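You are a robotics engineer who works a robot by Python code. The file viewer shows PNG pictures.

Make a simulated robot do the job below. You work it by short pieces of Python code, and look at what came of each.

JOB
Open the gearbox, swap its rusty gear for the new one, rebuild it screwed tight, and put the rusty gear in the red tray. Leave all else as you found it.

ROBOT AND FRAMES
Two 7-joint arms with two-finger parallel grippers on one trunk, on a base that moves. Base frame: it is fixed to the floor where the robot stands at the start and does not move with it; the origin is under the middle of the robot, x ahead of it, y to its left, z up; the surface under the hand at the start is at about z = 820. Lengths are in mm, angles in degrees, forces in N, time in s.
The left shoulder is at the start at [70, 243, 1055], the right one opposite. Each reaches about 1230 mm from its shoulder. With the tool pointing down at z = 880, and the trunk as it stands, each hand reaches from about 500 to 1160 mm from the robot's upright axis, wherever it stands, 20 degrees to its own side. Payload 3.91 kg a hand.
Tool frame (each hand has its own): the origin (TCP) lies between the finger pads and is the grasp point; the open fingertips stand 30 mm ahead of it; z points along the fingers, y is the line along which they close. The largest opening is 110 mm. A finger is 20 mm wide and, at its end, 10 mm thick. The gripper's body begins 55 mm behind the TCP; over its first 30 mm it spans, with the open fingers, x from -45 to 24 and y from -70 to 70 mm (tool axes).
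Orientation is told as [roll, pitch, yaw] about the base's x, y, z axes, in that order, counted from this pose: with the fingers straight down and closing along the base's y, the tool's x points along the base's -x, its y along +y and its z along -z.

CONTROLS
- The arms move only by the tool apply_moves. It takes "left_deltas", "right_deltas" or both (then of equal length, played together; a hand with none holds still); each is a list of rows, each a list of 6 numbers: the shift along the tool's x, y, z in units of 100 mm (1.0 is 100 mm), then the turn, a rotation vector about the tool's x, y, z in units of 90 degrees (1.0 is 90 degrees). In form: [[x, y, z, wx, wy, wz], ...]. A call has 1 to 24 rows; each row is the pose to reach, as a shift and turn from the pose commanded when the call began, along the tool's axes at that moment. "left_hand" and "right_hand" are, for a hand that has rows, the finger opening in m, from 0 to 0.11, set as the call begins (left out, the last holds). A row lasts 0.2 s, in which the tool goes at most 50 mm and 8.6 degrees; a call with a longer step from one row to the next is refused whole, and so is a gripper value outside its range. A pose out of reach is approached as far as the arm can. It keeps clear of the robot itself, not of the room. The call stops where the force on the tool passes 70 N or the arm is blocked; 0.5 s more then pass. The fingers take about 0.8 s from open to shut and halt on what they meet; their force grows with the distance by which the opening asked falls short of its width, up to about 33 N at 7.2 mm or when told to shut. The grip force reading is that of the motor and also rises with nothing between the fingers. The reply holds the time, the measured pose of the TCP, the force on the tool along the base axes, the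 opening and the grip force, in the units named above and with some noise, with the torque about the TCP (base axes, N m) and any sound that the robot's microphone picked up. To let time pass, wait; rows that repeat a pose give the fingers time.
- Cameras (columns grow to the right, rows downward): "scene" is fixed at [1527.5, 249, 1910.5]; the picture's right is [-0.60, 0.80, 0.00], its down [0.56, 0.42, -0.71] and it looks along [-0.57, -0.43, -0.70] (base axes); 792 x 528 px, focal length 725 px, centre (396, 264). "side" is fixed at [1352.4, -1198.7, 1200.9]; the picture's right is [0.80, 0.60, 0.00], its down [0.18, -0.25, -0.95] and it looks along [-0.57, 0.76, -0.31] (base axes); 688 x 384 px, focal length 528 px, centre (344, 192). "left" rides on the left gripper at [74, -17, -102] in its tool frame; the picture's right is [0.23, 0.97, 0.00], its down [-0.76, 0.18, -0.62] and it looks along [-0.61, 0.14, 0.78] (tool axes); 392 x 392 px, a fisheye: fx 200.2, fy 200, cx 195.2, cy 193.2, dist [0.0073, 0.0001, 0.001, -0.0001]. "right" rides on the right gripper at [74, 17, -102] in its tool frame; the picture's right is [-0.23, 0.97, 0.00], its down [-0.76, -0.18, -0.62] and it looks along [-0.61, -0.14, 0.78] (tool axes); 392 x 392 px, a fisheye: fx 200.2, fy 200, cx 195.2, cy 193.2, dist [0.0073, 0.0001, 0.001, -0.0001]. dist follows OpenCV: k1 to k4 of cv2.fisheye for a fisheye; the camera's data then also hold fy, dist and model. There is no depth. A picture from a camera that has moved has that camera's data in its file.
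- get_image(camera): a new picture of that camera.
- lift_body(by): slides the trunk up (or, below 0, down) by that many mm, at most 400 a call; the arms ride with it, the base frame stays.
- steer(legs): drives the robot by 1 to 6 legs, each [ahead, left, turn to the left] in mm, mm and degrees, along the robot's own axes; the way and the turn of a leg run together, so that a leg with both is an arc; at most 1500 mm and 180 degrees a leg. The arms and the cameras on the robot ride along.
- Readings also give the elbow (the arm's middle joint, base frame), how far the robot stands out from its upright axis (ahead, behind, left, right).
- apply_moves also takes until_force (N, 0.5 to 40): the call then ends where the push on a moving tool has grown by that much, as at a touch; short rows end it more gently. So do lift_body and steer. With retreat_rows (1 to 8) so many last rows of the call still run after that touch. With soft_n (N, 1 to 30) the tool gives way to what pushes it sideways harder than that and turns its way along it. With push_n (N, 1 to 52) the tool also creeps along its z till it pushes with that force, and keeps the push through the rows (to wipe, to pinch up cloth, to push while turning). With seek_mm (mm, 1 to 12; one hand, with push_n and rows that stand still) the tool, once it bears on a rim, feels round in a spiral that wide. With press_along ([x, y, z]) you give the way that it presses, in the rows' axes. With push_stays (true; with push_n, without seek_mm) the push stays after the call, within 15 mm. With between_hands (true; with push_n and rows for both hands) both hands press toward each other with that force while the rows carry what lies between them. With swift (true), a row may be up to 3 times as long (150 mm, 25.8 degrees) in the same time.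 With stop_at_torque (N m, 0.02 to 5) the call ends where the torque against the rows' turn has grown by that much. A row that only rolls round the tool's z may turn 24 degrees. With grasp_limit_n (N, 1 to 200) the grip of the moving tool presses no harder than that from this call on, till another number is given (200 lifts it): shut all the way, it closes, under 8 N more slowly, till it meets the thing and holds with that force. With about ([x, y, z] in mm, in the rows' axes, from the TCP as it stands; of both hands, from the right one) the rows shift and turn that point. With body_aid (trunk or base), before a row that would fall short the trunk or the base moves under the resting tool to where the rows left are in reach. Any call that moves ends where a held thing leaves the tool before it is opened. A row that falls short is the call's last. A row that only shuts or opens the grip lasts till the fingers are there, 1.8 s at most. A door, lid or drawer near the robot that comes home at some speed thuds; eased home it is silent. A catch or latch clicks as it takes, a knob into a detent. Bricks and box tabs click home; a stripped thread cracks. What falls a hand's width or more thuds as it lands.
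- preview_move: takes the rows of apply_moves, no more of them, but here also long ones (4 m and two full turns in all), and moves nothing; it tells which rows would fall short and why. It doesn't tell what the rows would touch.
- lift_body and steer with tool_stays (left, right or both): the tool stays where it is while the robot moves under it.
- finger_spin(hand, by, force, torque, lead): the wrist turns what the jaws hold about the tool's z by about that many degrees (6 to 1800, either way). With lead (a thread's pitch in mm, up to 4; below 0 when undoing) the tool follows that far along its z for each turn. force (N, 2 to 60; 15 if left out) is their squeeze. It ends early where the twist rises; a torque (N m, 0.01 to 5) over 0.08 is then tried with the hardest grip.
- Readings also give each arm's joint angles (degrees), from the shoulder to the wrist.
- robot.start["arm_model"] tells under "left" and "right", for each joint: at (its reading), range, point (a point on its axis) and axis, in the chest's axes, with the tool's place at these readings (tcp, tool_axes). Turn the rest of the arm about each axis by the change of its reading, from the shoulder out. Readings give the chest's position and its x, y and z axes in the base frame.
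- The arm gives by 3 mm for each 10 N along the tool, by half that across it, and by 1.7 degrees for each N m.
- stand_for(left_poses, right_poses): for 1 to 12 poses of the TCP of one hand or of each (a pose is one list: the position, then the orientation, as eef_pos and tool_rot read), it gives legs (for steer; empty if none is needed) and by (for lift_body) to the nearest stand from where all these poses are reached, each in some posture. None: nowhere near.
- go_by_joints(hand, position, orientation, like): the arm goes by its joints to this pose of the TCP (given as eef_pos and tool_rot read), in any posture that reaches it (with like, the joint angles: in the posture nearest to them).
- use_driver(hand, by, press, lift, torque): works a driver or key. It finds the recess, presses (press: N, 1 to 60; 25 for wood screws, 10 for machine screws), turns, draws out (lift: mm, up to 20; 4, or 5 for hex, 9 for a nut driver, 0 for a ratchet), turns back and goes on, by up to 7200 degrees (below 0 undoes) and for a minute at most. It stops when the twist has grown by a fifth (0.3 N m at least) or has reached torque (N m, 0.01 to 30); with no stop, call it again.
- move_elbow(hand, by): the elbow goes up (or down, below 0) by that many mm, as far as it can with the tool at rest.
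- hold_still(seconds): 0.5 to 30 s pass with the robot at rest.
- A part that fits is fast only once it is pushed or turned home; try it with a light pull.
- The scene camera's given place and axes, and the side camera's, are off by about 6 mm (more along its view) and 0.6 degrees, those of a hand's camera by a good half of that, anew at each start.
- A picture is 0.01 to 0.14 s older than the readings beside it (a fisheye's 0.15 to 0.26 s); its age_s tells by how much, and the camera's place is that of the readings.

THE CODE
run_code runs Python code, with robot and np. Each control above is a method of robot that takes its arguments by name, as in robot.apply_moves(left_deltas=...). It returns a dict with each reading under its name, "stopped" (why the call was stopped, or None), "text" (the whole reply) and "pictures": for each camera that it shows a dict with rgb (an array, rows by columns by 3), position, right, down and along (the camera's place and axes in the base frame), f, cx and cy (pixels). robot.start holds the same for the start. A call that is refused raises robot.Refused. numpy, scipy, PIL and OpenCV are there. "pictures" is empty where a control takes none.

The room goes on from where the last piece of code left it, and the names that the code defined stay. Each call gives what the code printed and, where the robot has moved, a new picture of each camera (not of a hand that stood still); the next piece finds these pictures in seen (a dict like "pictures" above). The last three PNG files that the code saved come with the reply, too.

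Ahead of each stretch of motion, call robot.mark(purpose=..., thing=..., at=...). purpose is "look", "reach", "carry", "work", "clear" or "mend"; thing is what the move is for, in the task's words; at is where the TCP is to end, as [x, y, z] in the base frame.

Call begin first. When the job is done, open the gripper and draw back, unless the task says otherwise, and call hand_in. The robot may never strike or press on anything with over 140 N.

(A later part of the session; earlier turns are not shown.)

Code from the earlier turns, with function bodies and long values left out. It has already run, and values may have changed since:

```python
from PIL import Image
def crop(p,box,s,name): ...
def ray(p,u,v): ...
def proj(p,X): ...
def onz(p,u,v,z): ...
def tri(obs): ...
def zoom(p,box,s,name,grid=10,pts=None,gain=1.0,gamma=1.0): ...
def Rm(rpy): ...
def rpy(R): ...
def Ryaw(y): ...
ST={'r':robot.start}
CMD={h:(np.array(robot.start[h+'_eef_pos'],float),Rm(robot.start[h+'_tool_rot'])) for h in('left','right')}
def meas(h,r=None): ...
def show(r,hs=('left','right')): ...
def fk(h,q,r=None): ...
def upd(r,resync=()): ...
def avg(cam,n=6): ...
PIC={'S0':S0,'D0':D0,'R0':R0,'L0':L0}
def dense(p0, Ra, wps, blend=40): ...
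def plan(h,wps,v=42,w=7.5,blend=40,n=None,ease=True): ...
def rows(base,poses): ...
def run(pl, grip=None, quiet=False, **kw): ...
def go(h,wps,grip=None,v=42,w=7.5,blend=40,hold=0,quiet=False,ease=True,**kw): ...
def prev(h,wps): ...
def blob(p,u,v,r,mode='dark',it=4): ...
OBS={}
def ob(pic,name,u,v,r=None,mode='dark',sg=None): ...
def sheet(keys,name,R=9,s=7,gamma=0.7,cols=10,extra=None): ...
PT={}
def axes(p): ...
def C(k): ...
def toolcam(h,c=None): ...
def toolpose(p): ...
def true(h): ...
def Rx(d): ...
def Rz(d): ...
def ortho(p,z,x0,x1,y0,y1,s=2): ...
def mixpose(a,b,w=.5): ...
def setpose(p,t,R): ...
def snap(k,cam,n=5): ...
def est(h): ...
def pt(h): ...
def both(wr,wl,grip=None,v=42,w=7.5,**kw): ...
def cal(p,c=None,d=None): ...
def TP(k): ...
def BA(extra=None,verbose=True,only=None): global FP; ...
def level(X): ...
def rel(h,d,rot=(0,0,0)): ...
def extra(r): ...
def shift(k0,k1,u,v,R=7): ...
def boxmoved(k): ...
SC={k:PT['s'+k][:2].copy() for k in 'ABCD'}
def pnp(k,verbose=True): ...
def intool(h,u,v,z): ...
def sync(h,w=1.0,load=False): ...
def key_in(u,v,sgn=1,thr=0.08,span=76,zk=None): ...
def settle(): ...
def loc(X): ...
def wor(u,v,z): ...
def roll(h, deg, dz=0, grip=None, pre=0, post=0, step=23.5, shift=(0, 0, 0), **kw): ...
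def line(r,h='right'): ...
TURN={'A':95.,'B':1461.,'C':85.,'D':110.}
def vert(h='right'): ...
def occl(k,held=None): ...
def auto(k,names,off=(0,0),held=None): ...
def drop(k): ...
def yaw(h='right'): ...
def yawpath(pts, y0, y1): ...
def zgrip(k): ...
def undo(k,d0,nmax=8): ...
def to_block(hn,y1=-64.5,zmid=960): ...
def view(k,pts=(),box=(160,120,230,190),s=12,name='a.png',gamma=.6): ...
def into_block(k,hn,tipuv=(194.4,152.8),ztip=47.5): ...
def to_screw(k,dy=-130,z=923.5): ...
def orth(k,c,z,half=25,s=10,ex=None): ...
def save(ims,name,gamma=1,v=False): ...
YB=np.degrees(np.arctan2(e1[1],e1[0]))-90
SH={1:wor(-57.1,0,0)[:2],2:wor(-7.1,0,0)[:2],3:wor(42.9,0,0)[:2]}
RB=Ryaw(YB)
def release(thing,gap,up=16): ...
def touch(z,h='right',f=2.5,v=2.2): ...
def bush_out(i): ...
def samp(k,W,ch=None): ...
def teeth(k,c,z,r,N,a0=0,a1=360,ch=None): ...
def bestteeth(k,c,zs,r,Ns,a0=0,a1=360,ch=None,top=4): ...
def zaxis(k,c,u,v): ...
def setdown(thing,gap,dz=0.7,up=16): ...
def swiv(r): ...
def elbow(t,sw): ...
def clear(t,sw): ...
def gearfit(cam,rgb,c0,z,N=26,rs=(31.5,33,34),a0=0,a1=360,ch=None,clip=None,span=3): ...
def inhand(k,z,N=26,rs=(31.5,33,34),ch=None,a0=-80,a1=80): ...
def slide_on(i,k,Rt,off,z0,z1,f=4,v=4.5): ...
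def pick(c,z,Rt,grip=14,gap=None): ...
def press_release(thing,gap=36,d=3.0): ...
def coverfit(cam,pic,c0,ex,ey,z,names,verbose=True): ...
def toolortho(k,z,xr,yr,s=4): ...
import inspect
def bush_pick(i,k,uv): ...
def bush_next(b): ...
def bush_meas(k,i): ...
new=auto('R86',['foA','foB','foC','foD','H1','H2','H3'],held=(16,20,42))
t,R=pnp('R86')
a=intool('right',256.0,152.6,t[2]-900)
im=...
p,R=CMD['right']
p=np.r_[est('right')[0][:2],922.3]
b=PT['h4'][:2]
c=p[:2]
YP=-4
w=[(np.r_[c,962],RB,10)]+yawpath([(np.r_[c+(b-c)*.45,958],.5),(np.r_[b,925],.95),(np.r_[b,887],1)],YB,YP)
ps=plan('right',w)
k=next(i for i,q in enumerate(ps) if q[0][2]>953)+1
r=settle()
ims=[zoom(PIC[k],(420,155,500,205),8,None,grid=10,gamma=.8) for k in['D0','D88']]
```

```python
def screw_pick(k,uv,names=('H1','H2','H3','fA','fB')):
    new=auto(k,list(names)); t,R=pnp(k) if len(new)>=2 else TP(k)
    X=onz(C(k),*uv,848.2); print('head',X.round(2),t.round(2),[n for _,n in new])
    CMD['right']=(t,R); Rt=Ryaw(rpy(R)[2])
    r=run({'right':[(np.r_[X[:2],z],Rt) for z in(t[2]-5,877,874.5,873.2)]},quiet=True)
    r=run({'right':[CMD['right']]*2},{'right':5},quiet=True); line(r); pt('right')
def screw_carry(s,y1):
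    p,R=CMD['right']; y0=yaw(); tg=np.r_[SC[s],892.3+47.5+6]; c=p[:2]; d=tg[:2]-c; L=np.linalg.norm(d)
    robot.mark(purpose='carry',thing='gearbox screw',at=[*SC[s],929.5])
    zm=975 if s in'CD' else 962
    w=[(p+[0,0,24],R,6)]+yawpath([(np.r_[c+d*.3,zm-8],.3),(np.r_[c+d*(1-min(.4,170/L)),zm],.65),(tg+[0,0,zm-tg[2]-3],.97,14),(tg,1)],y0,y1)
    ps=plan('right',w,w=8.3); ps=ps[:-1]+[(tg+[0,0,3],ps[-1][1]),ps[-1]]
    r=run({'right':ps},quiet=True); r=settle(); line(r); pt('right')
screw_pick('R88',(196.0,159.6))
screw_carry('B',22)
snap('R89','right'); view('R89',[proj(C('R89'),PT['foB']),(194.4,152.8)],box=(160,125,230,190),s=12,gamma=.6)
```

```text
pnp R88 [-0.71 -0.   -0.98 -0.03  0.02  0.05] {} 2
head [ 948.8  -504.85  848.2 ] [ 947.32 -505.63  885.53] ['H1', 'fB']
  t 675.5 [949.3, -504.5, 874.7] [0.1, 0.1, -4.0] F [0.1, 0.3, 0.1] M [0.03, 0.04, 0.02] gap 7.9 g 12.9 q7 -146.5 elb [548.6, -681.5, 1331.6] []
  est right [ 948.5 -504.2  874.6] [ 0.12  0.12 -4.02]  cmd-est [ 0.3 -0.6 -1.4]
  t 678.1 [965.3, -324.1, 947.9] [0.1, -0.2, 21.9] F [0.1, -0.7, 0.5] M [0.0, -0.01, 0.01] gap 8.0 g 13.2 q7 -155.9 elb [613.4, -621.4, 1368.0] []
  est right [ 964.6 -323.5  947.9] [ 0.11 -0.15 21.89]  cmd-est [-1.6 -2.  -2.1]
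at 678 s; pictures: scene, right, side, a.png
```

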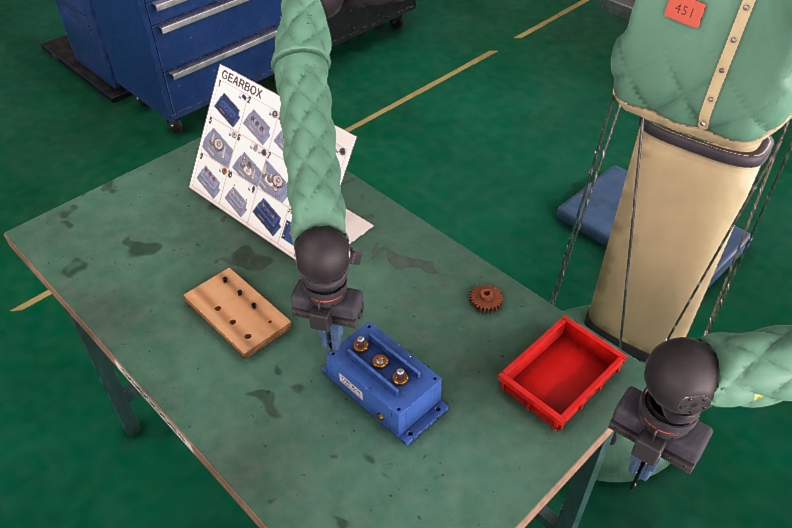

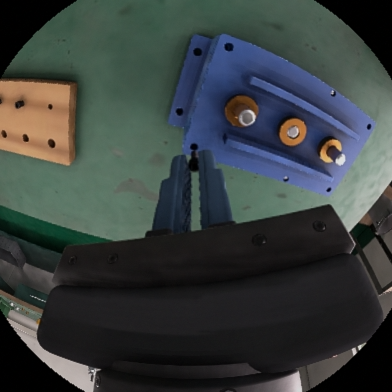

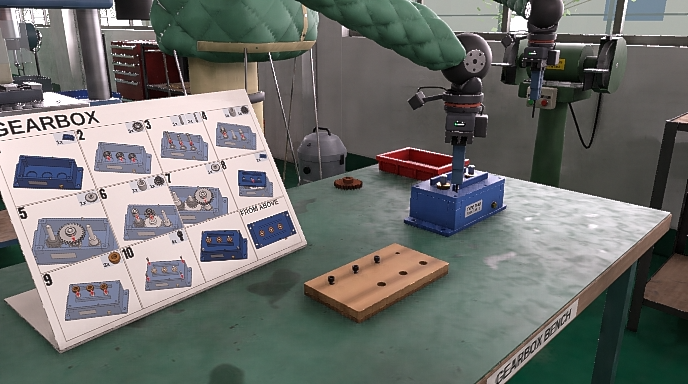

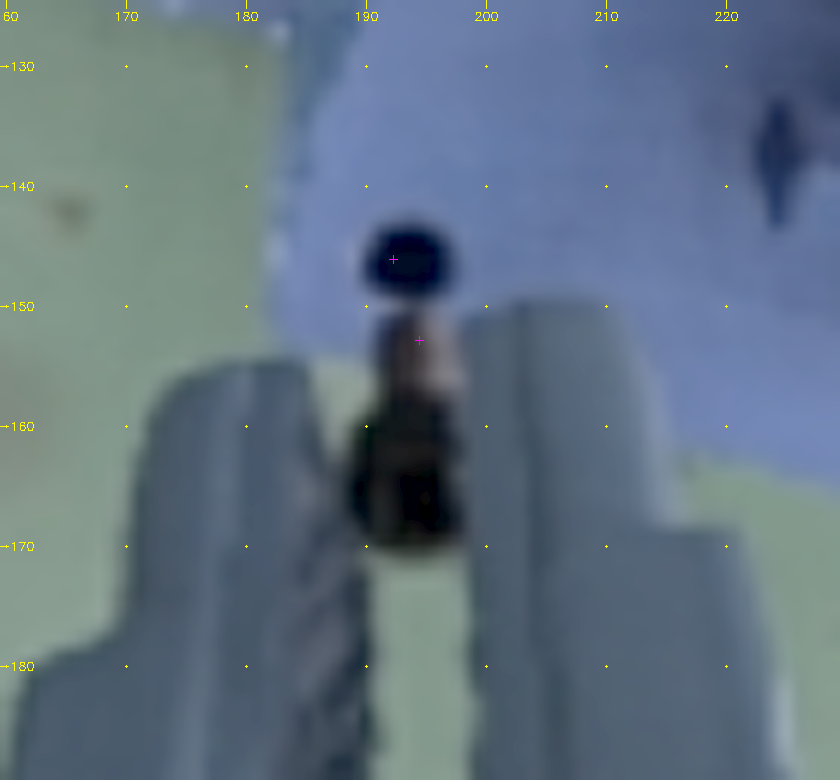

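```python
def screw_meas(k,s,names,huv=None):
    new=auto(k,names,held=(6,24,48))
    if huv is not None: ob(k,'fo'+s,*huv,4.6,'darkb',.25)
    t,R=pnp(k); print(t.round(2),rpy(R).round(2),[n for _,n in new]); return t,R
def screw_in(k,s,tipuv=(194.4,152.8),ztip=47.8):
    t,R=TP(k); hole=R.T@(PT['fo'+s]-t); tip=intool('right',*tipuv,ztip); d=hole-tip; print('tip',tip.round(2),'d',d.round(2))
    CMD['right']=(t,R); Rv=Ryaw(rpy(R)[2]); c=PT['fo'+s][:2]-(Rv@np.r_[tip[:2],0])[:2]
    ps=[(np.r_[c,z],Rv) for z in (t[2]-3,942.5,*np.arange(940.5,926,-2.0))]
    r=run({'right':ps},until_force=2.5,quiet=True); line(r)
    CMD['right']=(np.r_[c,est('right')[0][2]],Rv); pt('right')
    return r['right_eef_pos'][2]<933
screw_meas('R89','B',['foA','foC','foD','fA','fB','H1','H2','H3','h4'],(193.6,146.3))
print(screw_in('R89','B',(194.3,153)))
snap('R90','right'); view('R90',[proj(C('R90'),PT['foB']),(194.4,152.8)],box=(160,125,230,190),s=12,gamma=.6)
```

```text
pnp R89 [-0.12 -0.95  0.17 -0.01 -0.03  0.  ] {'fA': [0.7, 0.1], 'foB': [-0.3, -0.6]} 9
[ 964.53 -324.49  948.07] [ 0.09 -0.18 21.89] ['foA', 'foC', 'foD', 'fA', 'fB', 'H2', 'H3', 'h4']
tip [-0.49 -0.24 47.8 ] d [ 2.46 -0.23  8.27]
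  t 680.6 [962.8, -325.4, 931.4] [0.0, 0.4, 21.9] F [1.4, 0.4, -1.3] M [-0.02, 0.0, 0.0] gap 7.9 g 12.0 q7 -156.0 elb [616.2, -617.6, 1354.4] ["stopped in row 10 (right hand): the force on the tool changed by as much as was asked; the commanded pose now lies on the row's line, as far along as the tool got"]
  est right [ 961.9 -325.4  931. ] [ 0.03  0.39 21.84]  cmd-est [ 0.6 -0.1  0. ]
True
at 681 s; pictures: scene, right, side, a.png
```

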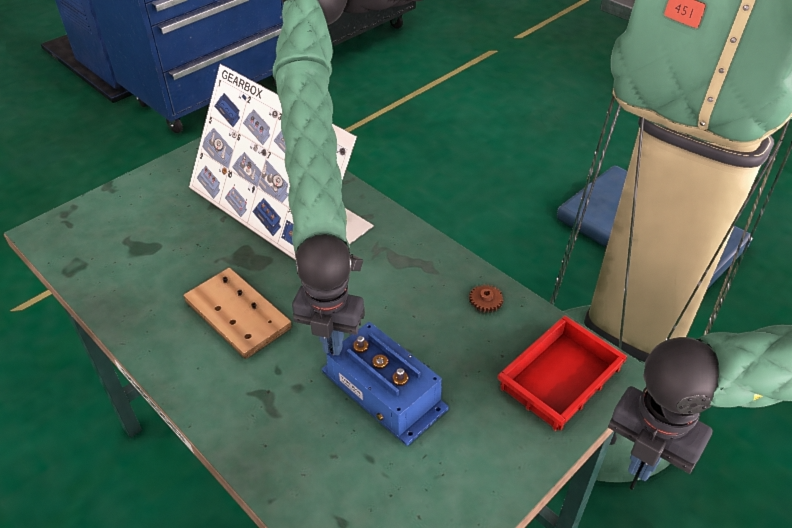

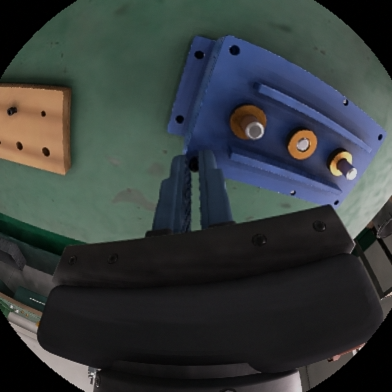

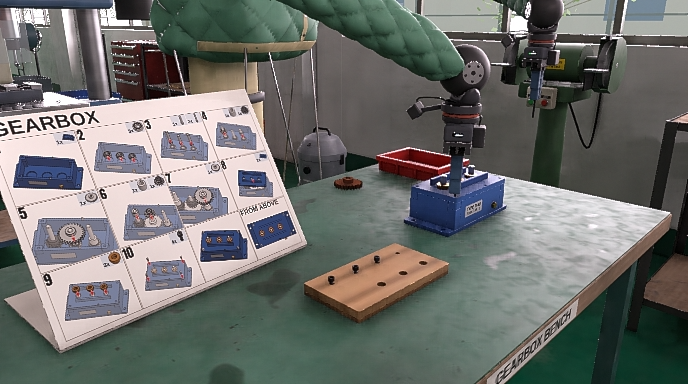

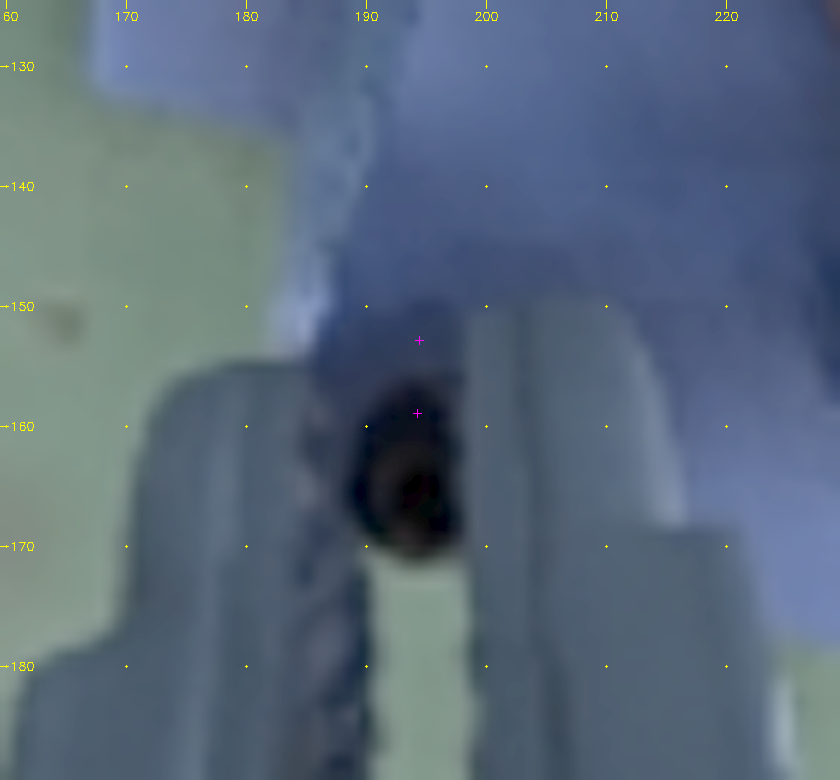

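```python
robot.mark(purpose='work',thing='gearbox screw',at=[*SC['B'],924])
IN={k:0 for k in 'ABCD'}
q7=ST['r']['right_joint angles'][6]; y0=ST['r']['right_tool_rot'][2]
r=roll('right',158-q7,push_n=4,stop_at_torque=0.08,pre=1); line(r); IN['B']+=r['right_joint angles'][6]-q7; print(IN); pt('right')
print(r['text'])
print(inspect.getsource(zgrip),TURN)
```

```text
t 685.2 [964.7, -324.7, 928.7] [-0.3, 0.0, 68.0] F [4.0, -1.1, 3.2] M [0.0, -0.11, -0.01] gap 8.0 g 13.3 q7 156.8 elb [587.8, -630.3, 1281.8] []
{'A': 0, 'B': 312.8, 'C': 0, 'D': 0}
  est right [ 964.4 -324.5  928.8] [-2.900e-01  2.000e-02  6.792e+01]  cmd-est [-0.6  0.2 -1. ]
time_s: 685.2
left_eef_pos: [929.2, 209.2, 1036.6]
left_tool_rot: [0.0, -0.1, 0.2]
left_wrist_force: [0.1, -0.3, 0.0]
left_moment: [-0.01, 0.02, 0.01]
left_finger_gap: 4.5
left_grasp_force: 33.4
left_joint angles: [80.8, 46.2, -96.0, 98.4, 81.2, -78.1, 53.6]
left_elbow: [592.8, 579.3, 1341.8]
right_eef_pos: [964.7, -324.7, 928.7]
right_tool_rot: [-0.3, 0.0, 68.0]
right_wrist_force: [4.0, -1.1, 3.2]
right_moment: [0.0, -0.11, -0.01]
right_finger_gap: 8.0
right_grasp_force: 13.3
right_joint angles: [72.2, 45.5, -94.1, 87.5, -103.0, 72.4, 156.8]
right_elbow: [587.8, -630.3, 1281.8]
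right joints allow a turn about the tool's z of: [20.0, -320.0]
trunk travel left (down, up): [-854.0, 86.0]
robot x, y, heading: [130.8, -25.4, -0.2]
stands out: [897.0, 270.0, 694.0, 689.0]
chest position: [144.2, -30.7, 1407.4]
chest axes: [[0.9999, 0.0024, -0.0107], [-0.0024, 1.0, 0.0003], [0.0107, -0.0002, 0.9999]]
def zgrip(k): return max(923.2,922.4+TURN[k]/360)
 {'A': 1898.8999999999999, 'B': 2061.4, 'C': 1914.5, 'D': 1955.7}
at 685 s; pictures: scene, right, side
```

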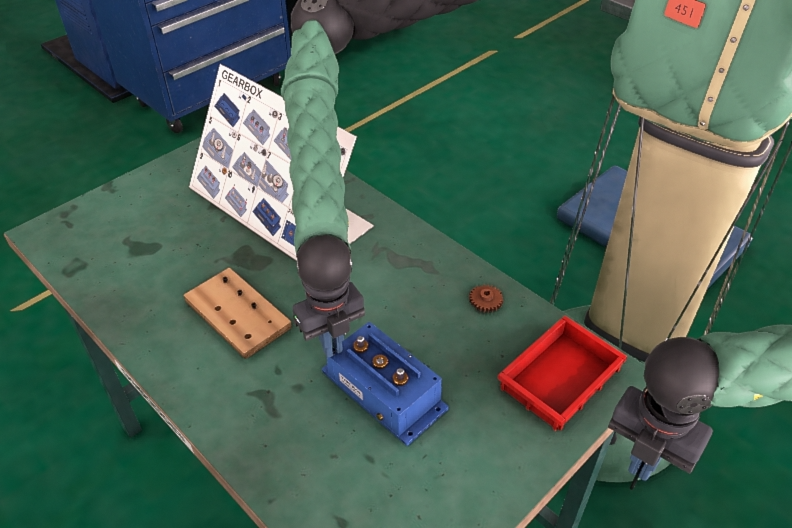

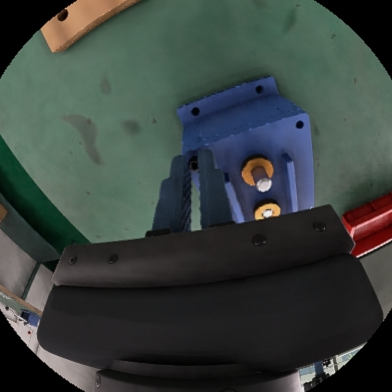

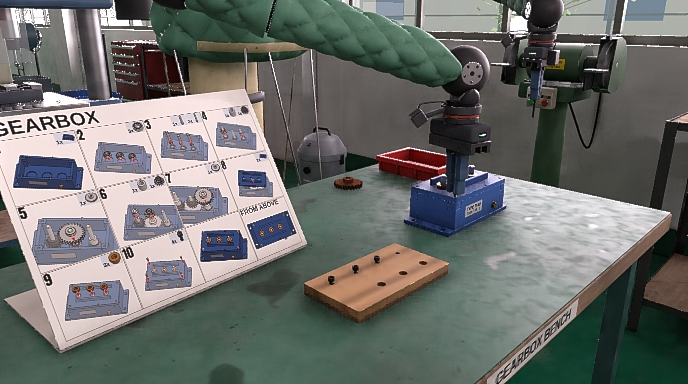

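```python
def zin(k): return max(923.3,922.8+(2050-IN[k])/360)
def spin_in(k,nmax=7,thr=0.06):
    robot.mark(purpose='work',thing='gearbox screw',at=[*SC[k],923.3])
    for i in range(nmax):
        q7=ST['r']['right_joint angles'][6]
        sync('right',.3,load=True)
        p,R=CMD['right']; d=R.T@(np.r_[SC[k],zin(k)]-p)
        r=roll('right',-158-q7,shift=d,grip=16,pre=1)
        q7=ST['r']['right_joint angles'][6]; deg=158-q7
        r=roll('right',deg,dz=deg/360 if zin(k)>924 else 0.3,grip=5,pre=2,stop_at_torque=thr); IN[k]+=r['right_joint angles'][6]-q7
        print(round(IN[k]),end='');line(r)
        if r['stopped']: return True
        if r['right_elbow'][2]<1245: print('elbow low'); return False
    return False
spin_in('B',2)
snap('R91','right'); view('R91',[],box=(160,125,230,190),s=10,gamma=.6)
snap('D91','side',8); zoom(PIC['D91'],(435,175,475,210),16,'b.png',grid=5,gamma=.7)
```

```text
627  t 694.6 [962.7, -325.1, 925.5] [-0.4, -0.4, 67.7] F [8.7, 4.3, -0.3] M [0.12, -0.19, -0.01] gap 8.4 g 19.0 q7 156.9 elb [585.0, -630.6, 1280.9] []
941  t 703.2 [963.1, -325.8, 925.2] [-0.1, -0.2, 67.1] F [3.2, 1.0, 0.6] M [0.05, -0.05, 0.04] gap 8.4 g 22.2 q7 157.4 elb [586.2, -631.5, 1281.4] []
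at 703 s; pictures: scene, right, side, a.png, b.png
```

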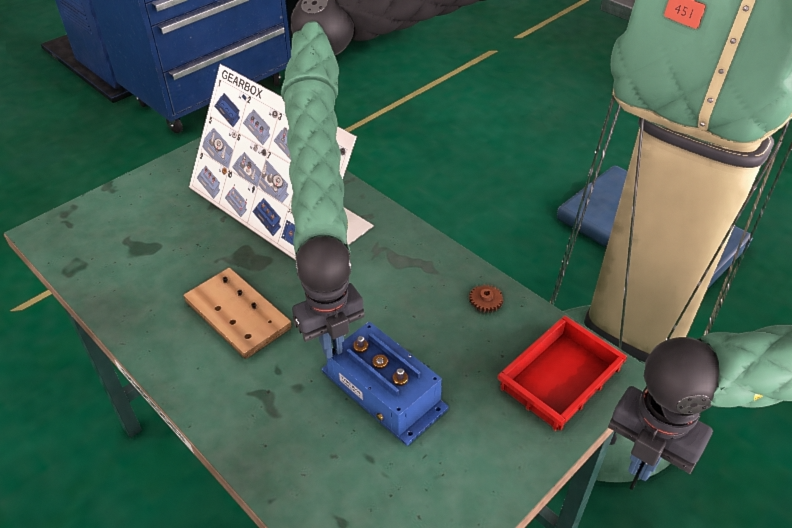

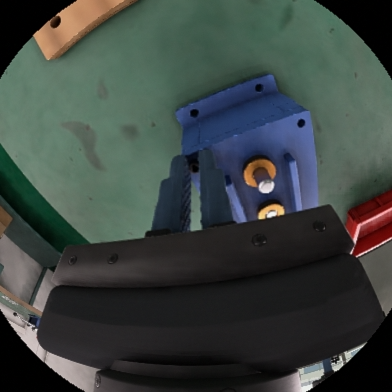

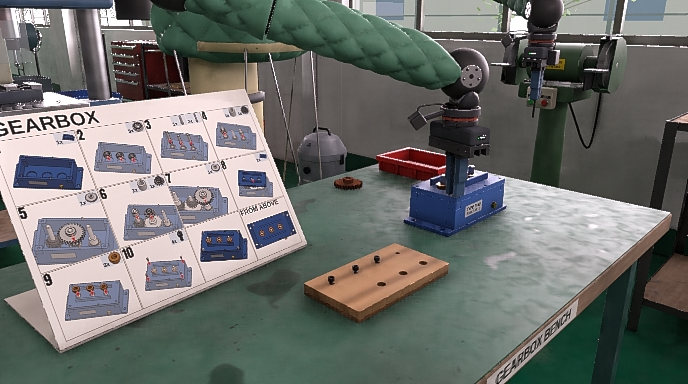

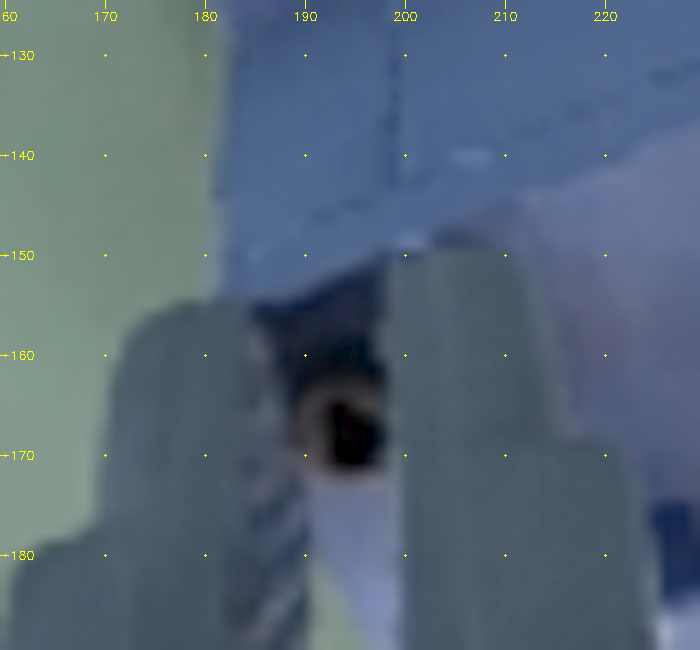

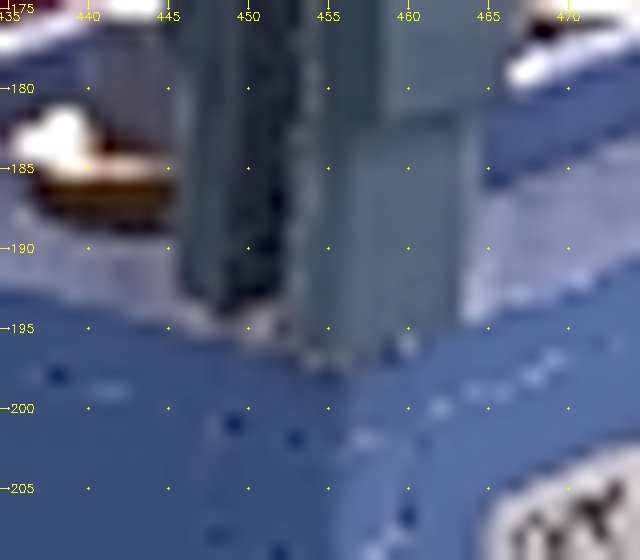

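```python
def spin_in(k,nmax=7,thr=0.06):
    robot.mark(purpose='work',thing='gearbox screw',at=[*SC[k],923.3])
    for i in range(nmax):
        q7=ST['r']['right_joint angles'][6]
        F=np.array(ST['r']['right_wrist_force'][:2])
        t=est('right')[0]; p,R=CMD['right']
        p=np.r_[p[:2],0.6*p[2]+0.4*(t[2]-0.3*ST['r']['right_wrist_force'][2])]; CMD['right']=(p,R)
        dxy=np.clip(F*0.16,-1.2,1.2)
        d=R.T@np.r_[dxy,zin(k)-p[2]]
        # keep the tool upright
        r=roll('right',-158-q7,shift=d,grip=16,pre=1)
        q7=ST['r']['right_joint angles'][6]; deg=158-q7
        r=roll('right',deg,dz=deg/360 if zin(k)>924 else 0.3,grip=5,pre=2,stop_at_torque=thr); IN[k]+=r['right_joint angles'][6]-q7
        print(round(IN[k]),end='');line(r)
        if r['stopped']: return True
        if r['right_elbow'][2]<1245: print('elbow low'); return False
    return False
print(spin_in('B',5))
snap('R92','right'); view('R92',[],box=(160,125,230,190),s=10,gamma=.6)
```

```text
1256  t 711.2 [964.5, -325.9, 924.0] [0.4, -0.1, 67.2] F [-0.6, 3.4, 0.3] M [0.12, -0.03, 0.02] gap 8.5 g 21.2 q7 156.8 elb [586.0, -631.5, 1280.7] []
1569  t 719.8 [963.6, -325.5, 922.7] [-0.2, 0.1, 67.3] F [2.5, 3.3, 0.5] M [0.09, -0.08, 0.01] gap 8.9 g 17.7 q7 157.1 elb [585.5, -629.8, 1278.9] []
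1880  t 728.1 [963.1, -325.9, 922.2] [-0.1, -0.1, 70.6] F [0.5, 0.5, -0.2] M [0.01, 0.01, 0.06] gap 8.7 g 20.9 q7 153.8 elb [587.8, -631.3, 1278.6] ['stopped in row 17 (right hand): the torque grew by the amount asked; the commanded pose is now the measured one']
True
at 728 s; pictures: scene, right, side, a.png
```

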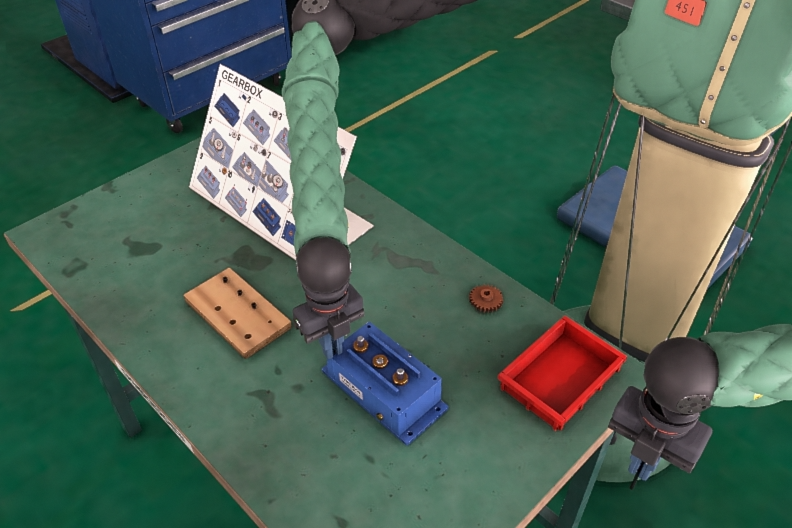

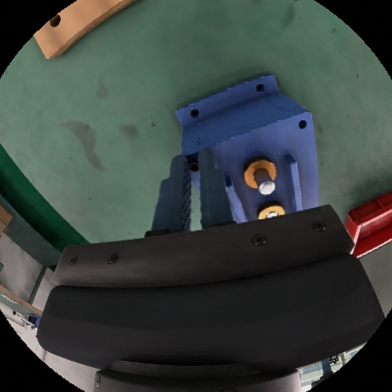

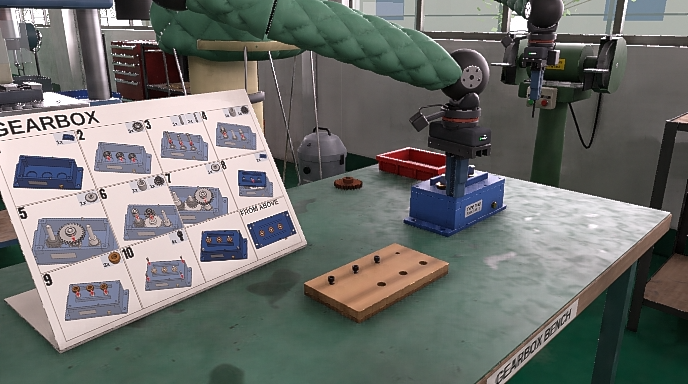

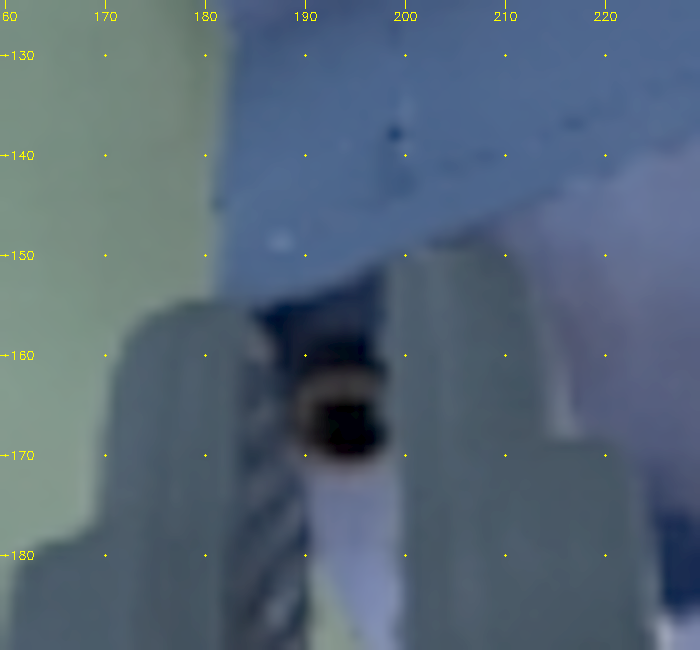

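```python
def to_next(hn,yend=-4):
    p,R=CMD['right']; b=PT[hn][:2]; c=p[:2]
    robot.mark(purpose='clear',thing='gearbox screw',at=list(p+[0,0,15]))
    run({'right':[(p,R),(p+[0,0,2],R),(p+[0,0,14],R)]},{'right':21},quiet=True)
    robot.mark(purpose='reach',thing='gearbox screw',at=[*b,873.3])
    q7=ST['r']['right_joint angles'][6]; y0=rpy(R)[2]
    dy=(yend-y0)%360
    if abs(q7-dy+147)>60: dy+=360*round((q7-dy+147)/360)
    print('q7',q7,'dy',dy)
    w=[(np.r_[c+(b-c)*.03,966],R,12),(np.r_[c+(b-c)*.6,962],R,40),(np.r_[b,925],R,25),(np.r_[b,887],R)]
    need=int(np.ceil(abs(dy)/22.5))+3
    for v in range(42,10,-1):
        ps=plan('right',w,v=v)
        if len(ps)>=need: break
    n=len(ps); sp=np.r_[0.4,np.ones(n-4),0.5,0,0]; s=np.cumsum(sp)/sp.sum()
    ps=[(q[0],R@Rz(-dy*a)) for q,a in zip(ps,s)]
    ps[-1]=(ps[-1][0],Ryaw(yend)); ps[-2]=(ps[-2][0],Ryaw(yend))
    r=run({'right':ps},quiet=True); r=settle(); line(r); pt('right')
```

```text
at 728 s; pictures: none, as the robot has not moved
```

```python
try:
    to_next('h3')
except robot.Refused as e: print('refused',e)
snap('R93','right'); b=PT['h3'][:2]; view('R93',[proj(C('R93'),[*b,848.2]),proj(C('R93'),[*b,838.2])],box=(160,130,230,190),s=12,gamma=.7)
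snap('D93','side',8)
ims=[zoom(PIC[k],(435,175,475,210),14,None,grid=5,gamma=.7) for k in['D0','D93']]
Image.fromarray(np.hstack(ims)).save('b.png'); print(shift('D0','D93',454,194,R=4))
```

```text
q7 154.0 dy 285.5332638844427
refused row 1 steps farther than a row can; nothing moved
([0.2800000011920929, 0.2800000011920929], 0.87)
at 729 s; pictures: scene, right, side, a.png, b.png
```

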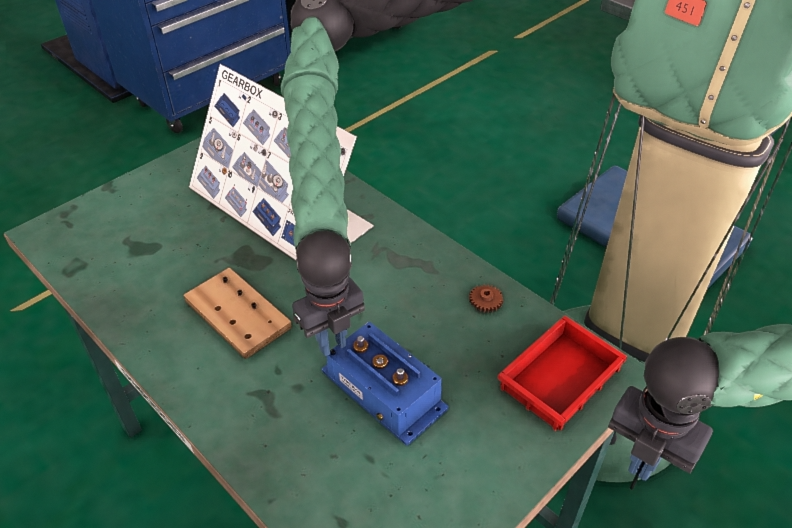

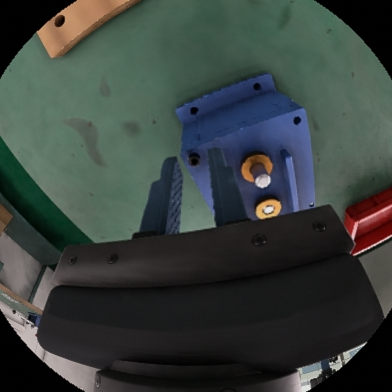

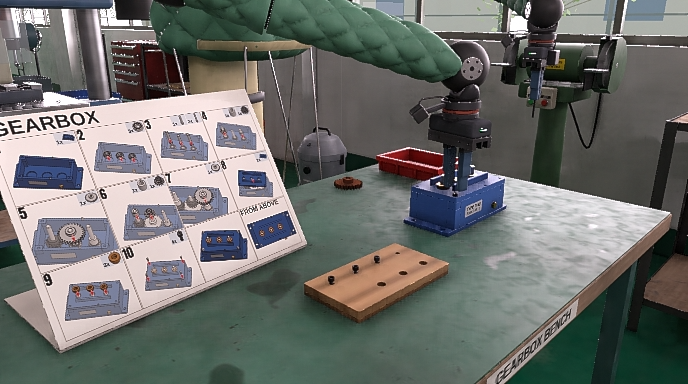

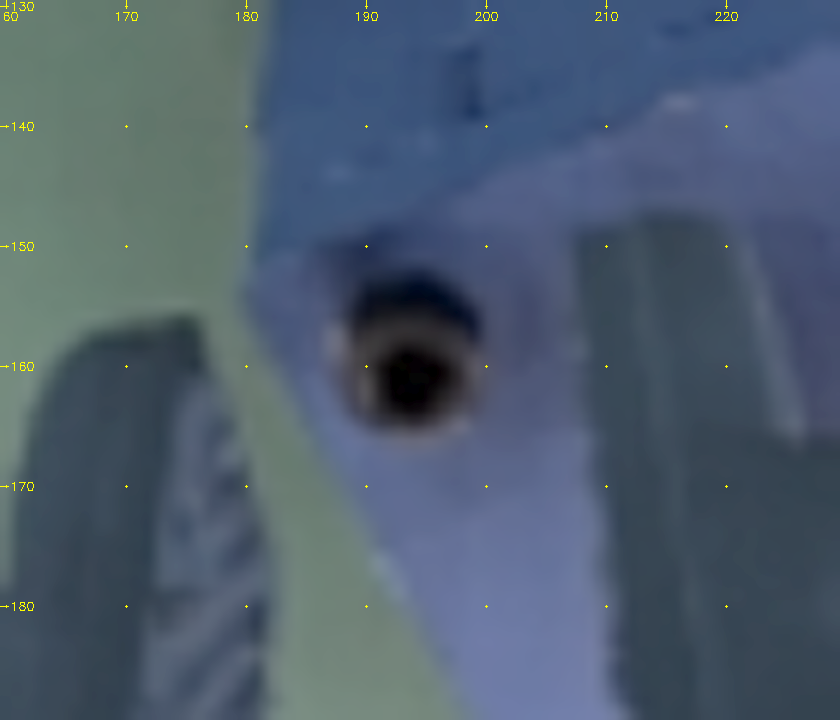

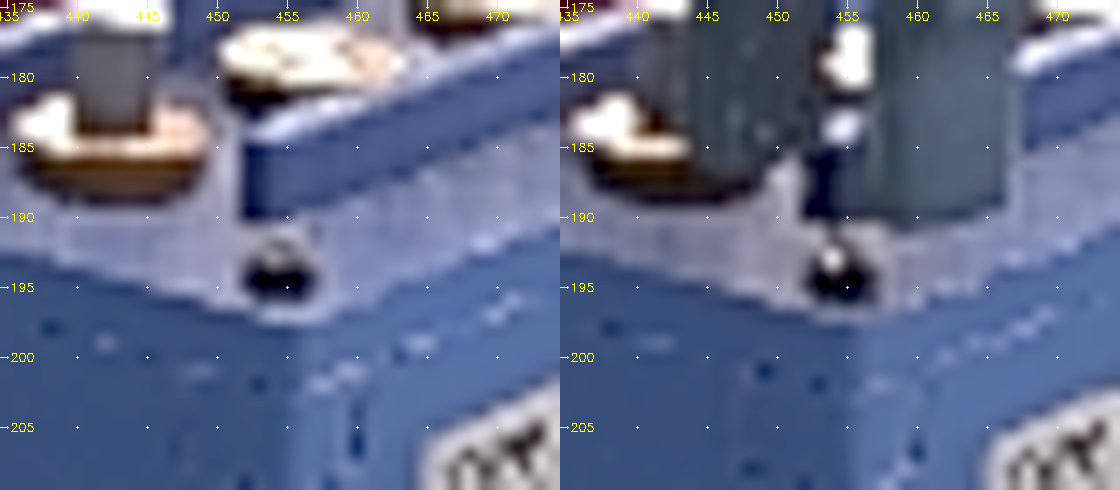

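```python
def to_next(hn,yend=-4,rel_=True):
    p,R=CMD['right']; b=PT[hn][:2]; c=p[:2]
    if rel_:
        robot.mark(purpose='clear',thing='gearbox screw',at=list(p+[0,0,15]))
        run({'right':[(p,R),(p+[0,0,2],R),(p+[0,0,14],R)]},{'right':21},quiet=True)
    robot.mark(purpose='reach',thing='gearbox screw',at=[*b,873.3])
    q7=ST['r']['right_joint angles'][6]; y0=rpy(R)[2]
    dy=(yend-y0)%360
    if abs(q7-dy+147)>180: dy+=360*round((q7-dy+147)/360)
    print('q7',q7,'dy',dy)
    w=[(np.r_[c+(b-c)*.03,972],R,12),(np.r_[c+(b-c)*.6,965],R,40),(np.r_[b,925],R,25),(np.r_[b,887],R)]
    need=int(np.ceil(abs(dy)/21))+4
    for v in range(42,10,-1):
        ps=plan('right',w,v=v)
        if len(ps)>=need: break
    n=len(ps); sp=np.r_[0.2,0.6,np.ones(n-5),0.5,0,0]; s=np.cumsum(sp)/sp.sum()
    ps=[(q[0],R@Rz(-dy*a)) for q,a in zip(ps,s)]
    ps[-1]=(ps[-1][0],Ryaw(yend)); ps[-2]=(ps[-2][0],Ryaw(yend))
    r=run({'right':ps},quiet=True,swift=True); r=settle(); line(r); pt('right')
try:
    to_next('h3',rel_=False)
except robot.Refused as e: print('refused',e)
snap('R93','right'); b=PT['h3'][:2]; view('R93',[proj(C('R93'),[*b,848.2]),proj(C('R93'),[*b,838.2])],box=(160,130,230,190),s=12,gamma=.7)
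```

```text
q7 154.0 dy 285.5332638844427
  t 734.4 [942.1, -551.5, 886.6] [0.1, 0.0, -3.9] F [-0.2, 0.4, -0.1] M [0.01, -0.04, 0.0] gap 21.7 g 0.0 q7 -151.0 elb [513.9, -703.0, 1315.3] []
  est right [ 942.2 -551.9  886.6] [ 0.15  0.02 -3.88]  cmd-est [-1.  -1.9  0.4]
at 734 s; pictures: scene, right, side, a.png
```

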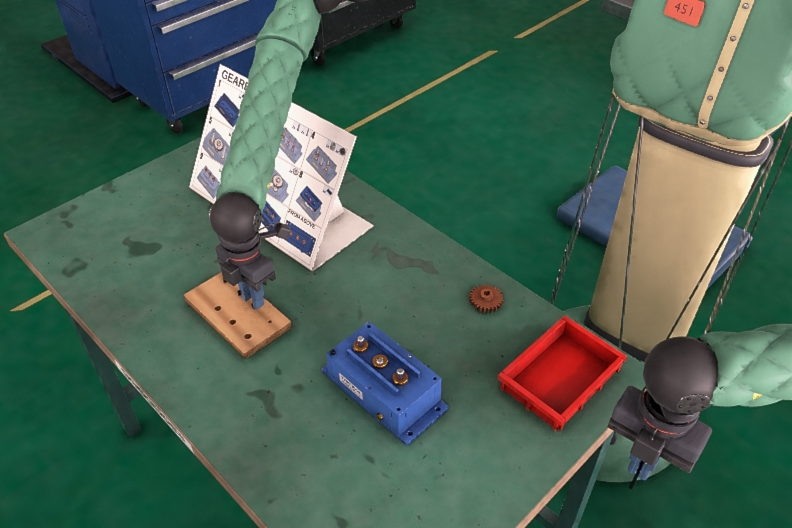

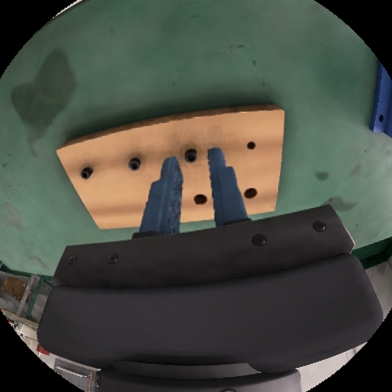

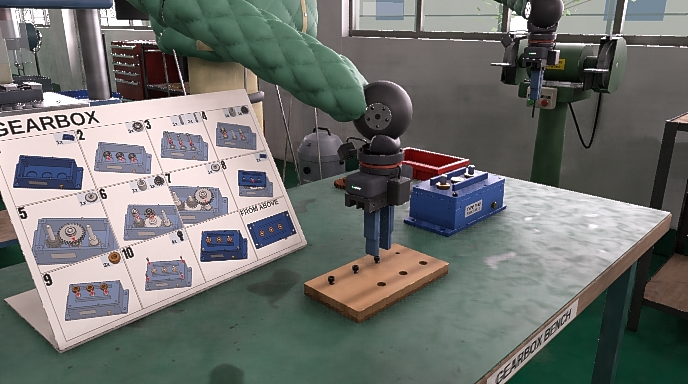

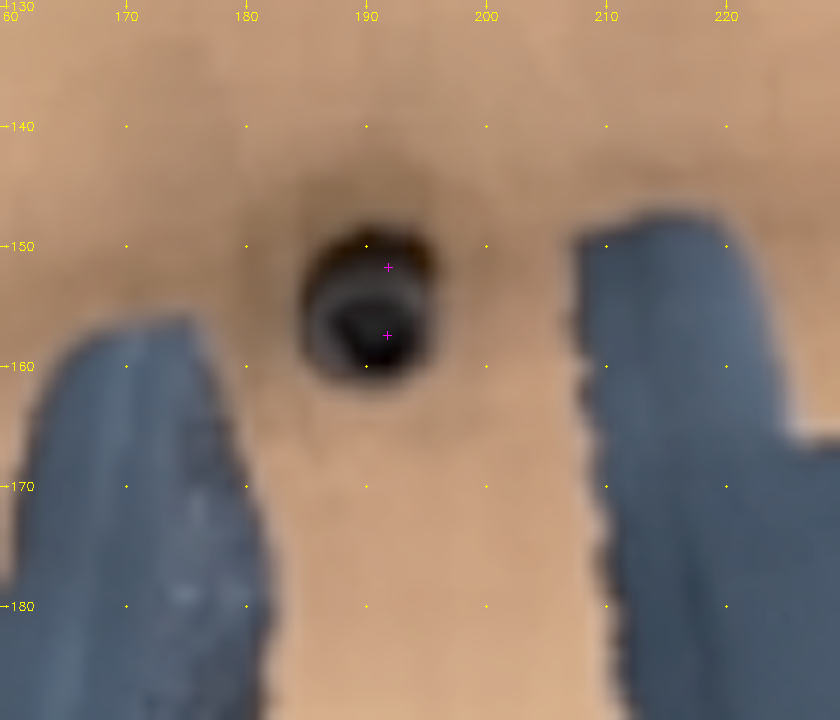

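```python
screw_pick('R93',(190.3,156.8),names=('H1','H2','H3','h4','fB'))
screw_carry('A',18)
snap('R94','right'); view('R94',[proj(C('R94'),PT['foA']),(194.4,152.8)],box=(160,125,230,190),s=12,gamma=.6)
```

```text
pnp R93 [-0.27  0.05 -0.47 -0.07  0.01  0.04] {} 2
head [ 939.78 -554.57  848.2 ] [ 941.89 -551.81  886.13] ['h4', 'fB']
  t 736.6 [939.9, -555.1, 874.6] [-0.1, -0.3, -3.9] F [0.1, 2.1, 2.1] M [0.05, -0.01, -0.01] gap 7.8 g 24.5 q7 -151.4 elb [511.4, -702.6, 1312.1] []
  est right [ 939.7 -555.8  874.5] [-0.03 -0.27 -3.88]  cmd-est [ 0.   1.2 -1.3]
  t 739.5 [876.8, -314.2, 947.1] [-0.1, 0.1, 18.0] F [0.3, 0.5, 0.8] M [-0.03, -0.01, -0.01] gap 7.8 g 23.9 q7 -143.9 elb [563.3, -667.4, 1335.7] []
  est right [ 876.5 -313.6  947.4] [-0.07  0.13 17.97]  cmd-est [-0.5  0.6 -1.6]
at 740 s; pictures: scene, right, side, a.png
```

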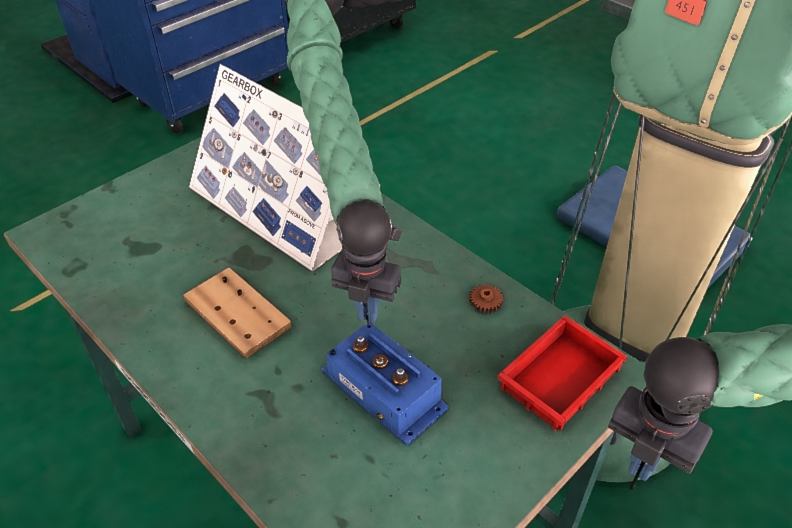

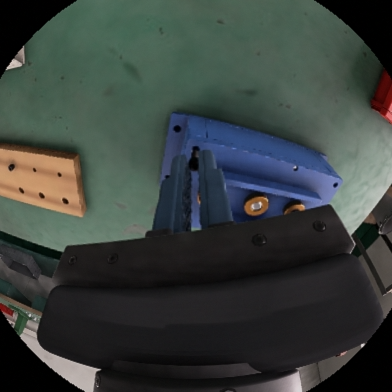

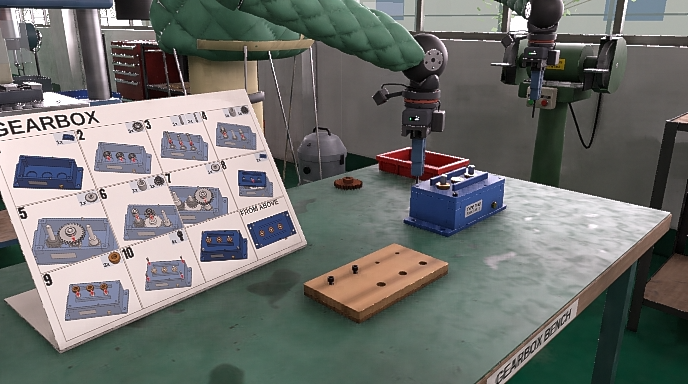

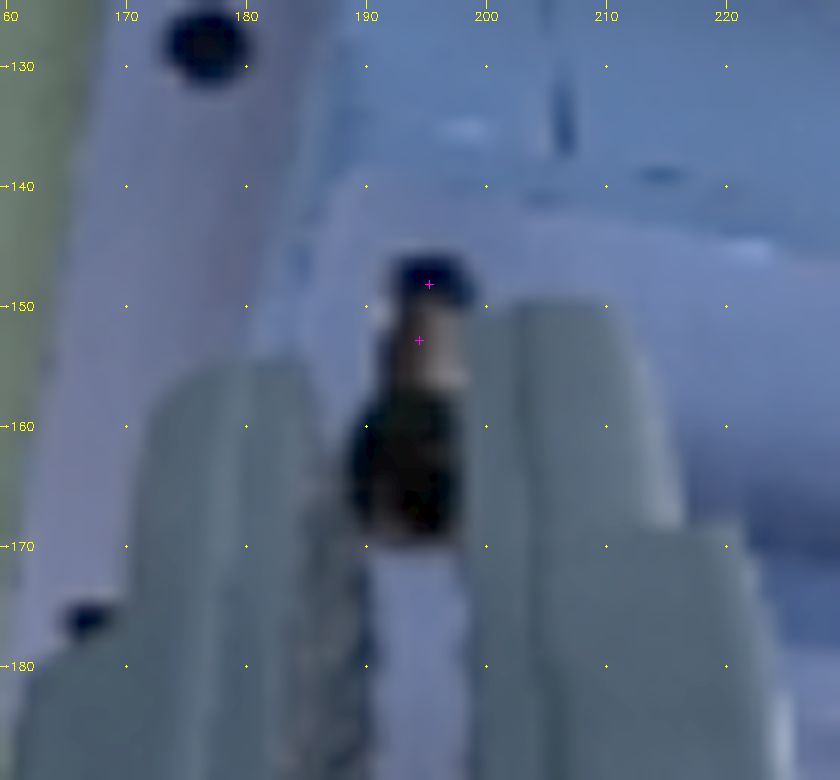

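```python
screw_meas('R94','A',['foD','fA','fB','H1','H2','H3','h4','h3'])
OBS[('R94','foA')]=(195.5,148.6,.3); t,R=pnp('R94'); print(t.round(2))
def start(k):
    robot.mark(purpose='work',thing='gearbox screw',at=[*SC[k],924])
    q7=ST['r']['right_joint angles'][6]
    r=roll('right',158-q7,push_n=4,stop_at_torque=0.08,pre=1); line(r); IN[k]+=r['right_joint angles'][6]-q7; pt('right'); return not r['stopped']
ok=screw_in('R94','A',(194.6,152.6)); print(ok)
if ok: start('A')
snap('R95','right'); view('R95',[],box=(160,125,230,190),s=10,gamma=.6)
```

```text
pnp R94 [ 0.13  0.27 -1.4   0.02 -0.01  0.04] {} 7
[ 876.67 -313.34  946.01] [-0.06  0.12 18.01] ['foD', 'fA', 'H1', 'H2', 'H3', 'h4', 'h3']
  pnp R94 [ 0.18 -0.02 -1.39  0.06  0.    0.06] {} 8
[ 876.72 -313.62  946.02]
tip [-0.18  0.09 47.8 ] d [0.51 0.7  6.22]
  t 742.2 [877.8, -313.6, 930.1] [-0.1, 0.1, 18.0] F [1.7, -0.5, -0.9] M [0.01, 0.02, 0.0] gap 7.8 g 23.5 q7 -143.8 elb [565.4, -662.7, 1324.4] ["stopped in row 10 (right hand): the force on the tool changed by as much as was asked; the commanded pose now lies on the row's line, as far along as the tool got"]
  est right [ 876.5 -313.6  929.9] [-0.05  0.14 17.97]  cmd-est [-0.5  0.5  0. ]
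True
  t 746.7 [875.2, -313.3, 928.4] [-0.5, 0.0, 75.9] F [2.0, -0.8, 3.7] M [0.0, -0.03, 0.01] gap 7.8 g 23.4 q7 152.6 elb [510.5, -659.3, 1198.7] []
  est right [ 875.5 -313.2  929.2] [-4.500e-01 -4.000e-02  7.593e+01]  cmd-est [-0.3  0.1 -1.1]
at 747 s; pictures: scene, right, side, a.png
```

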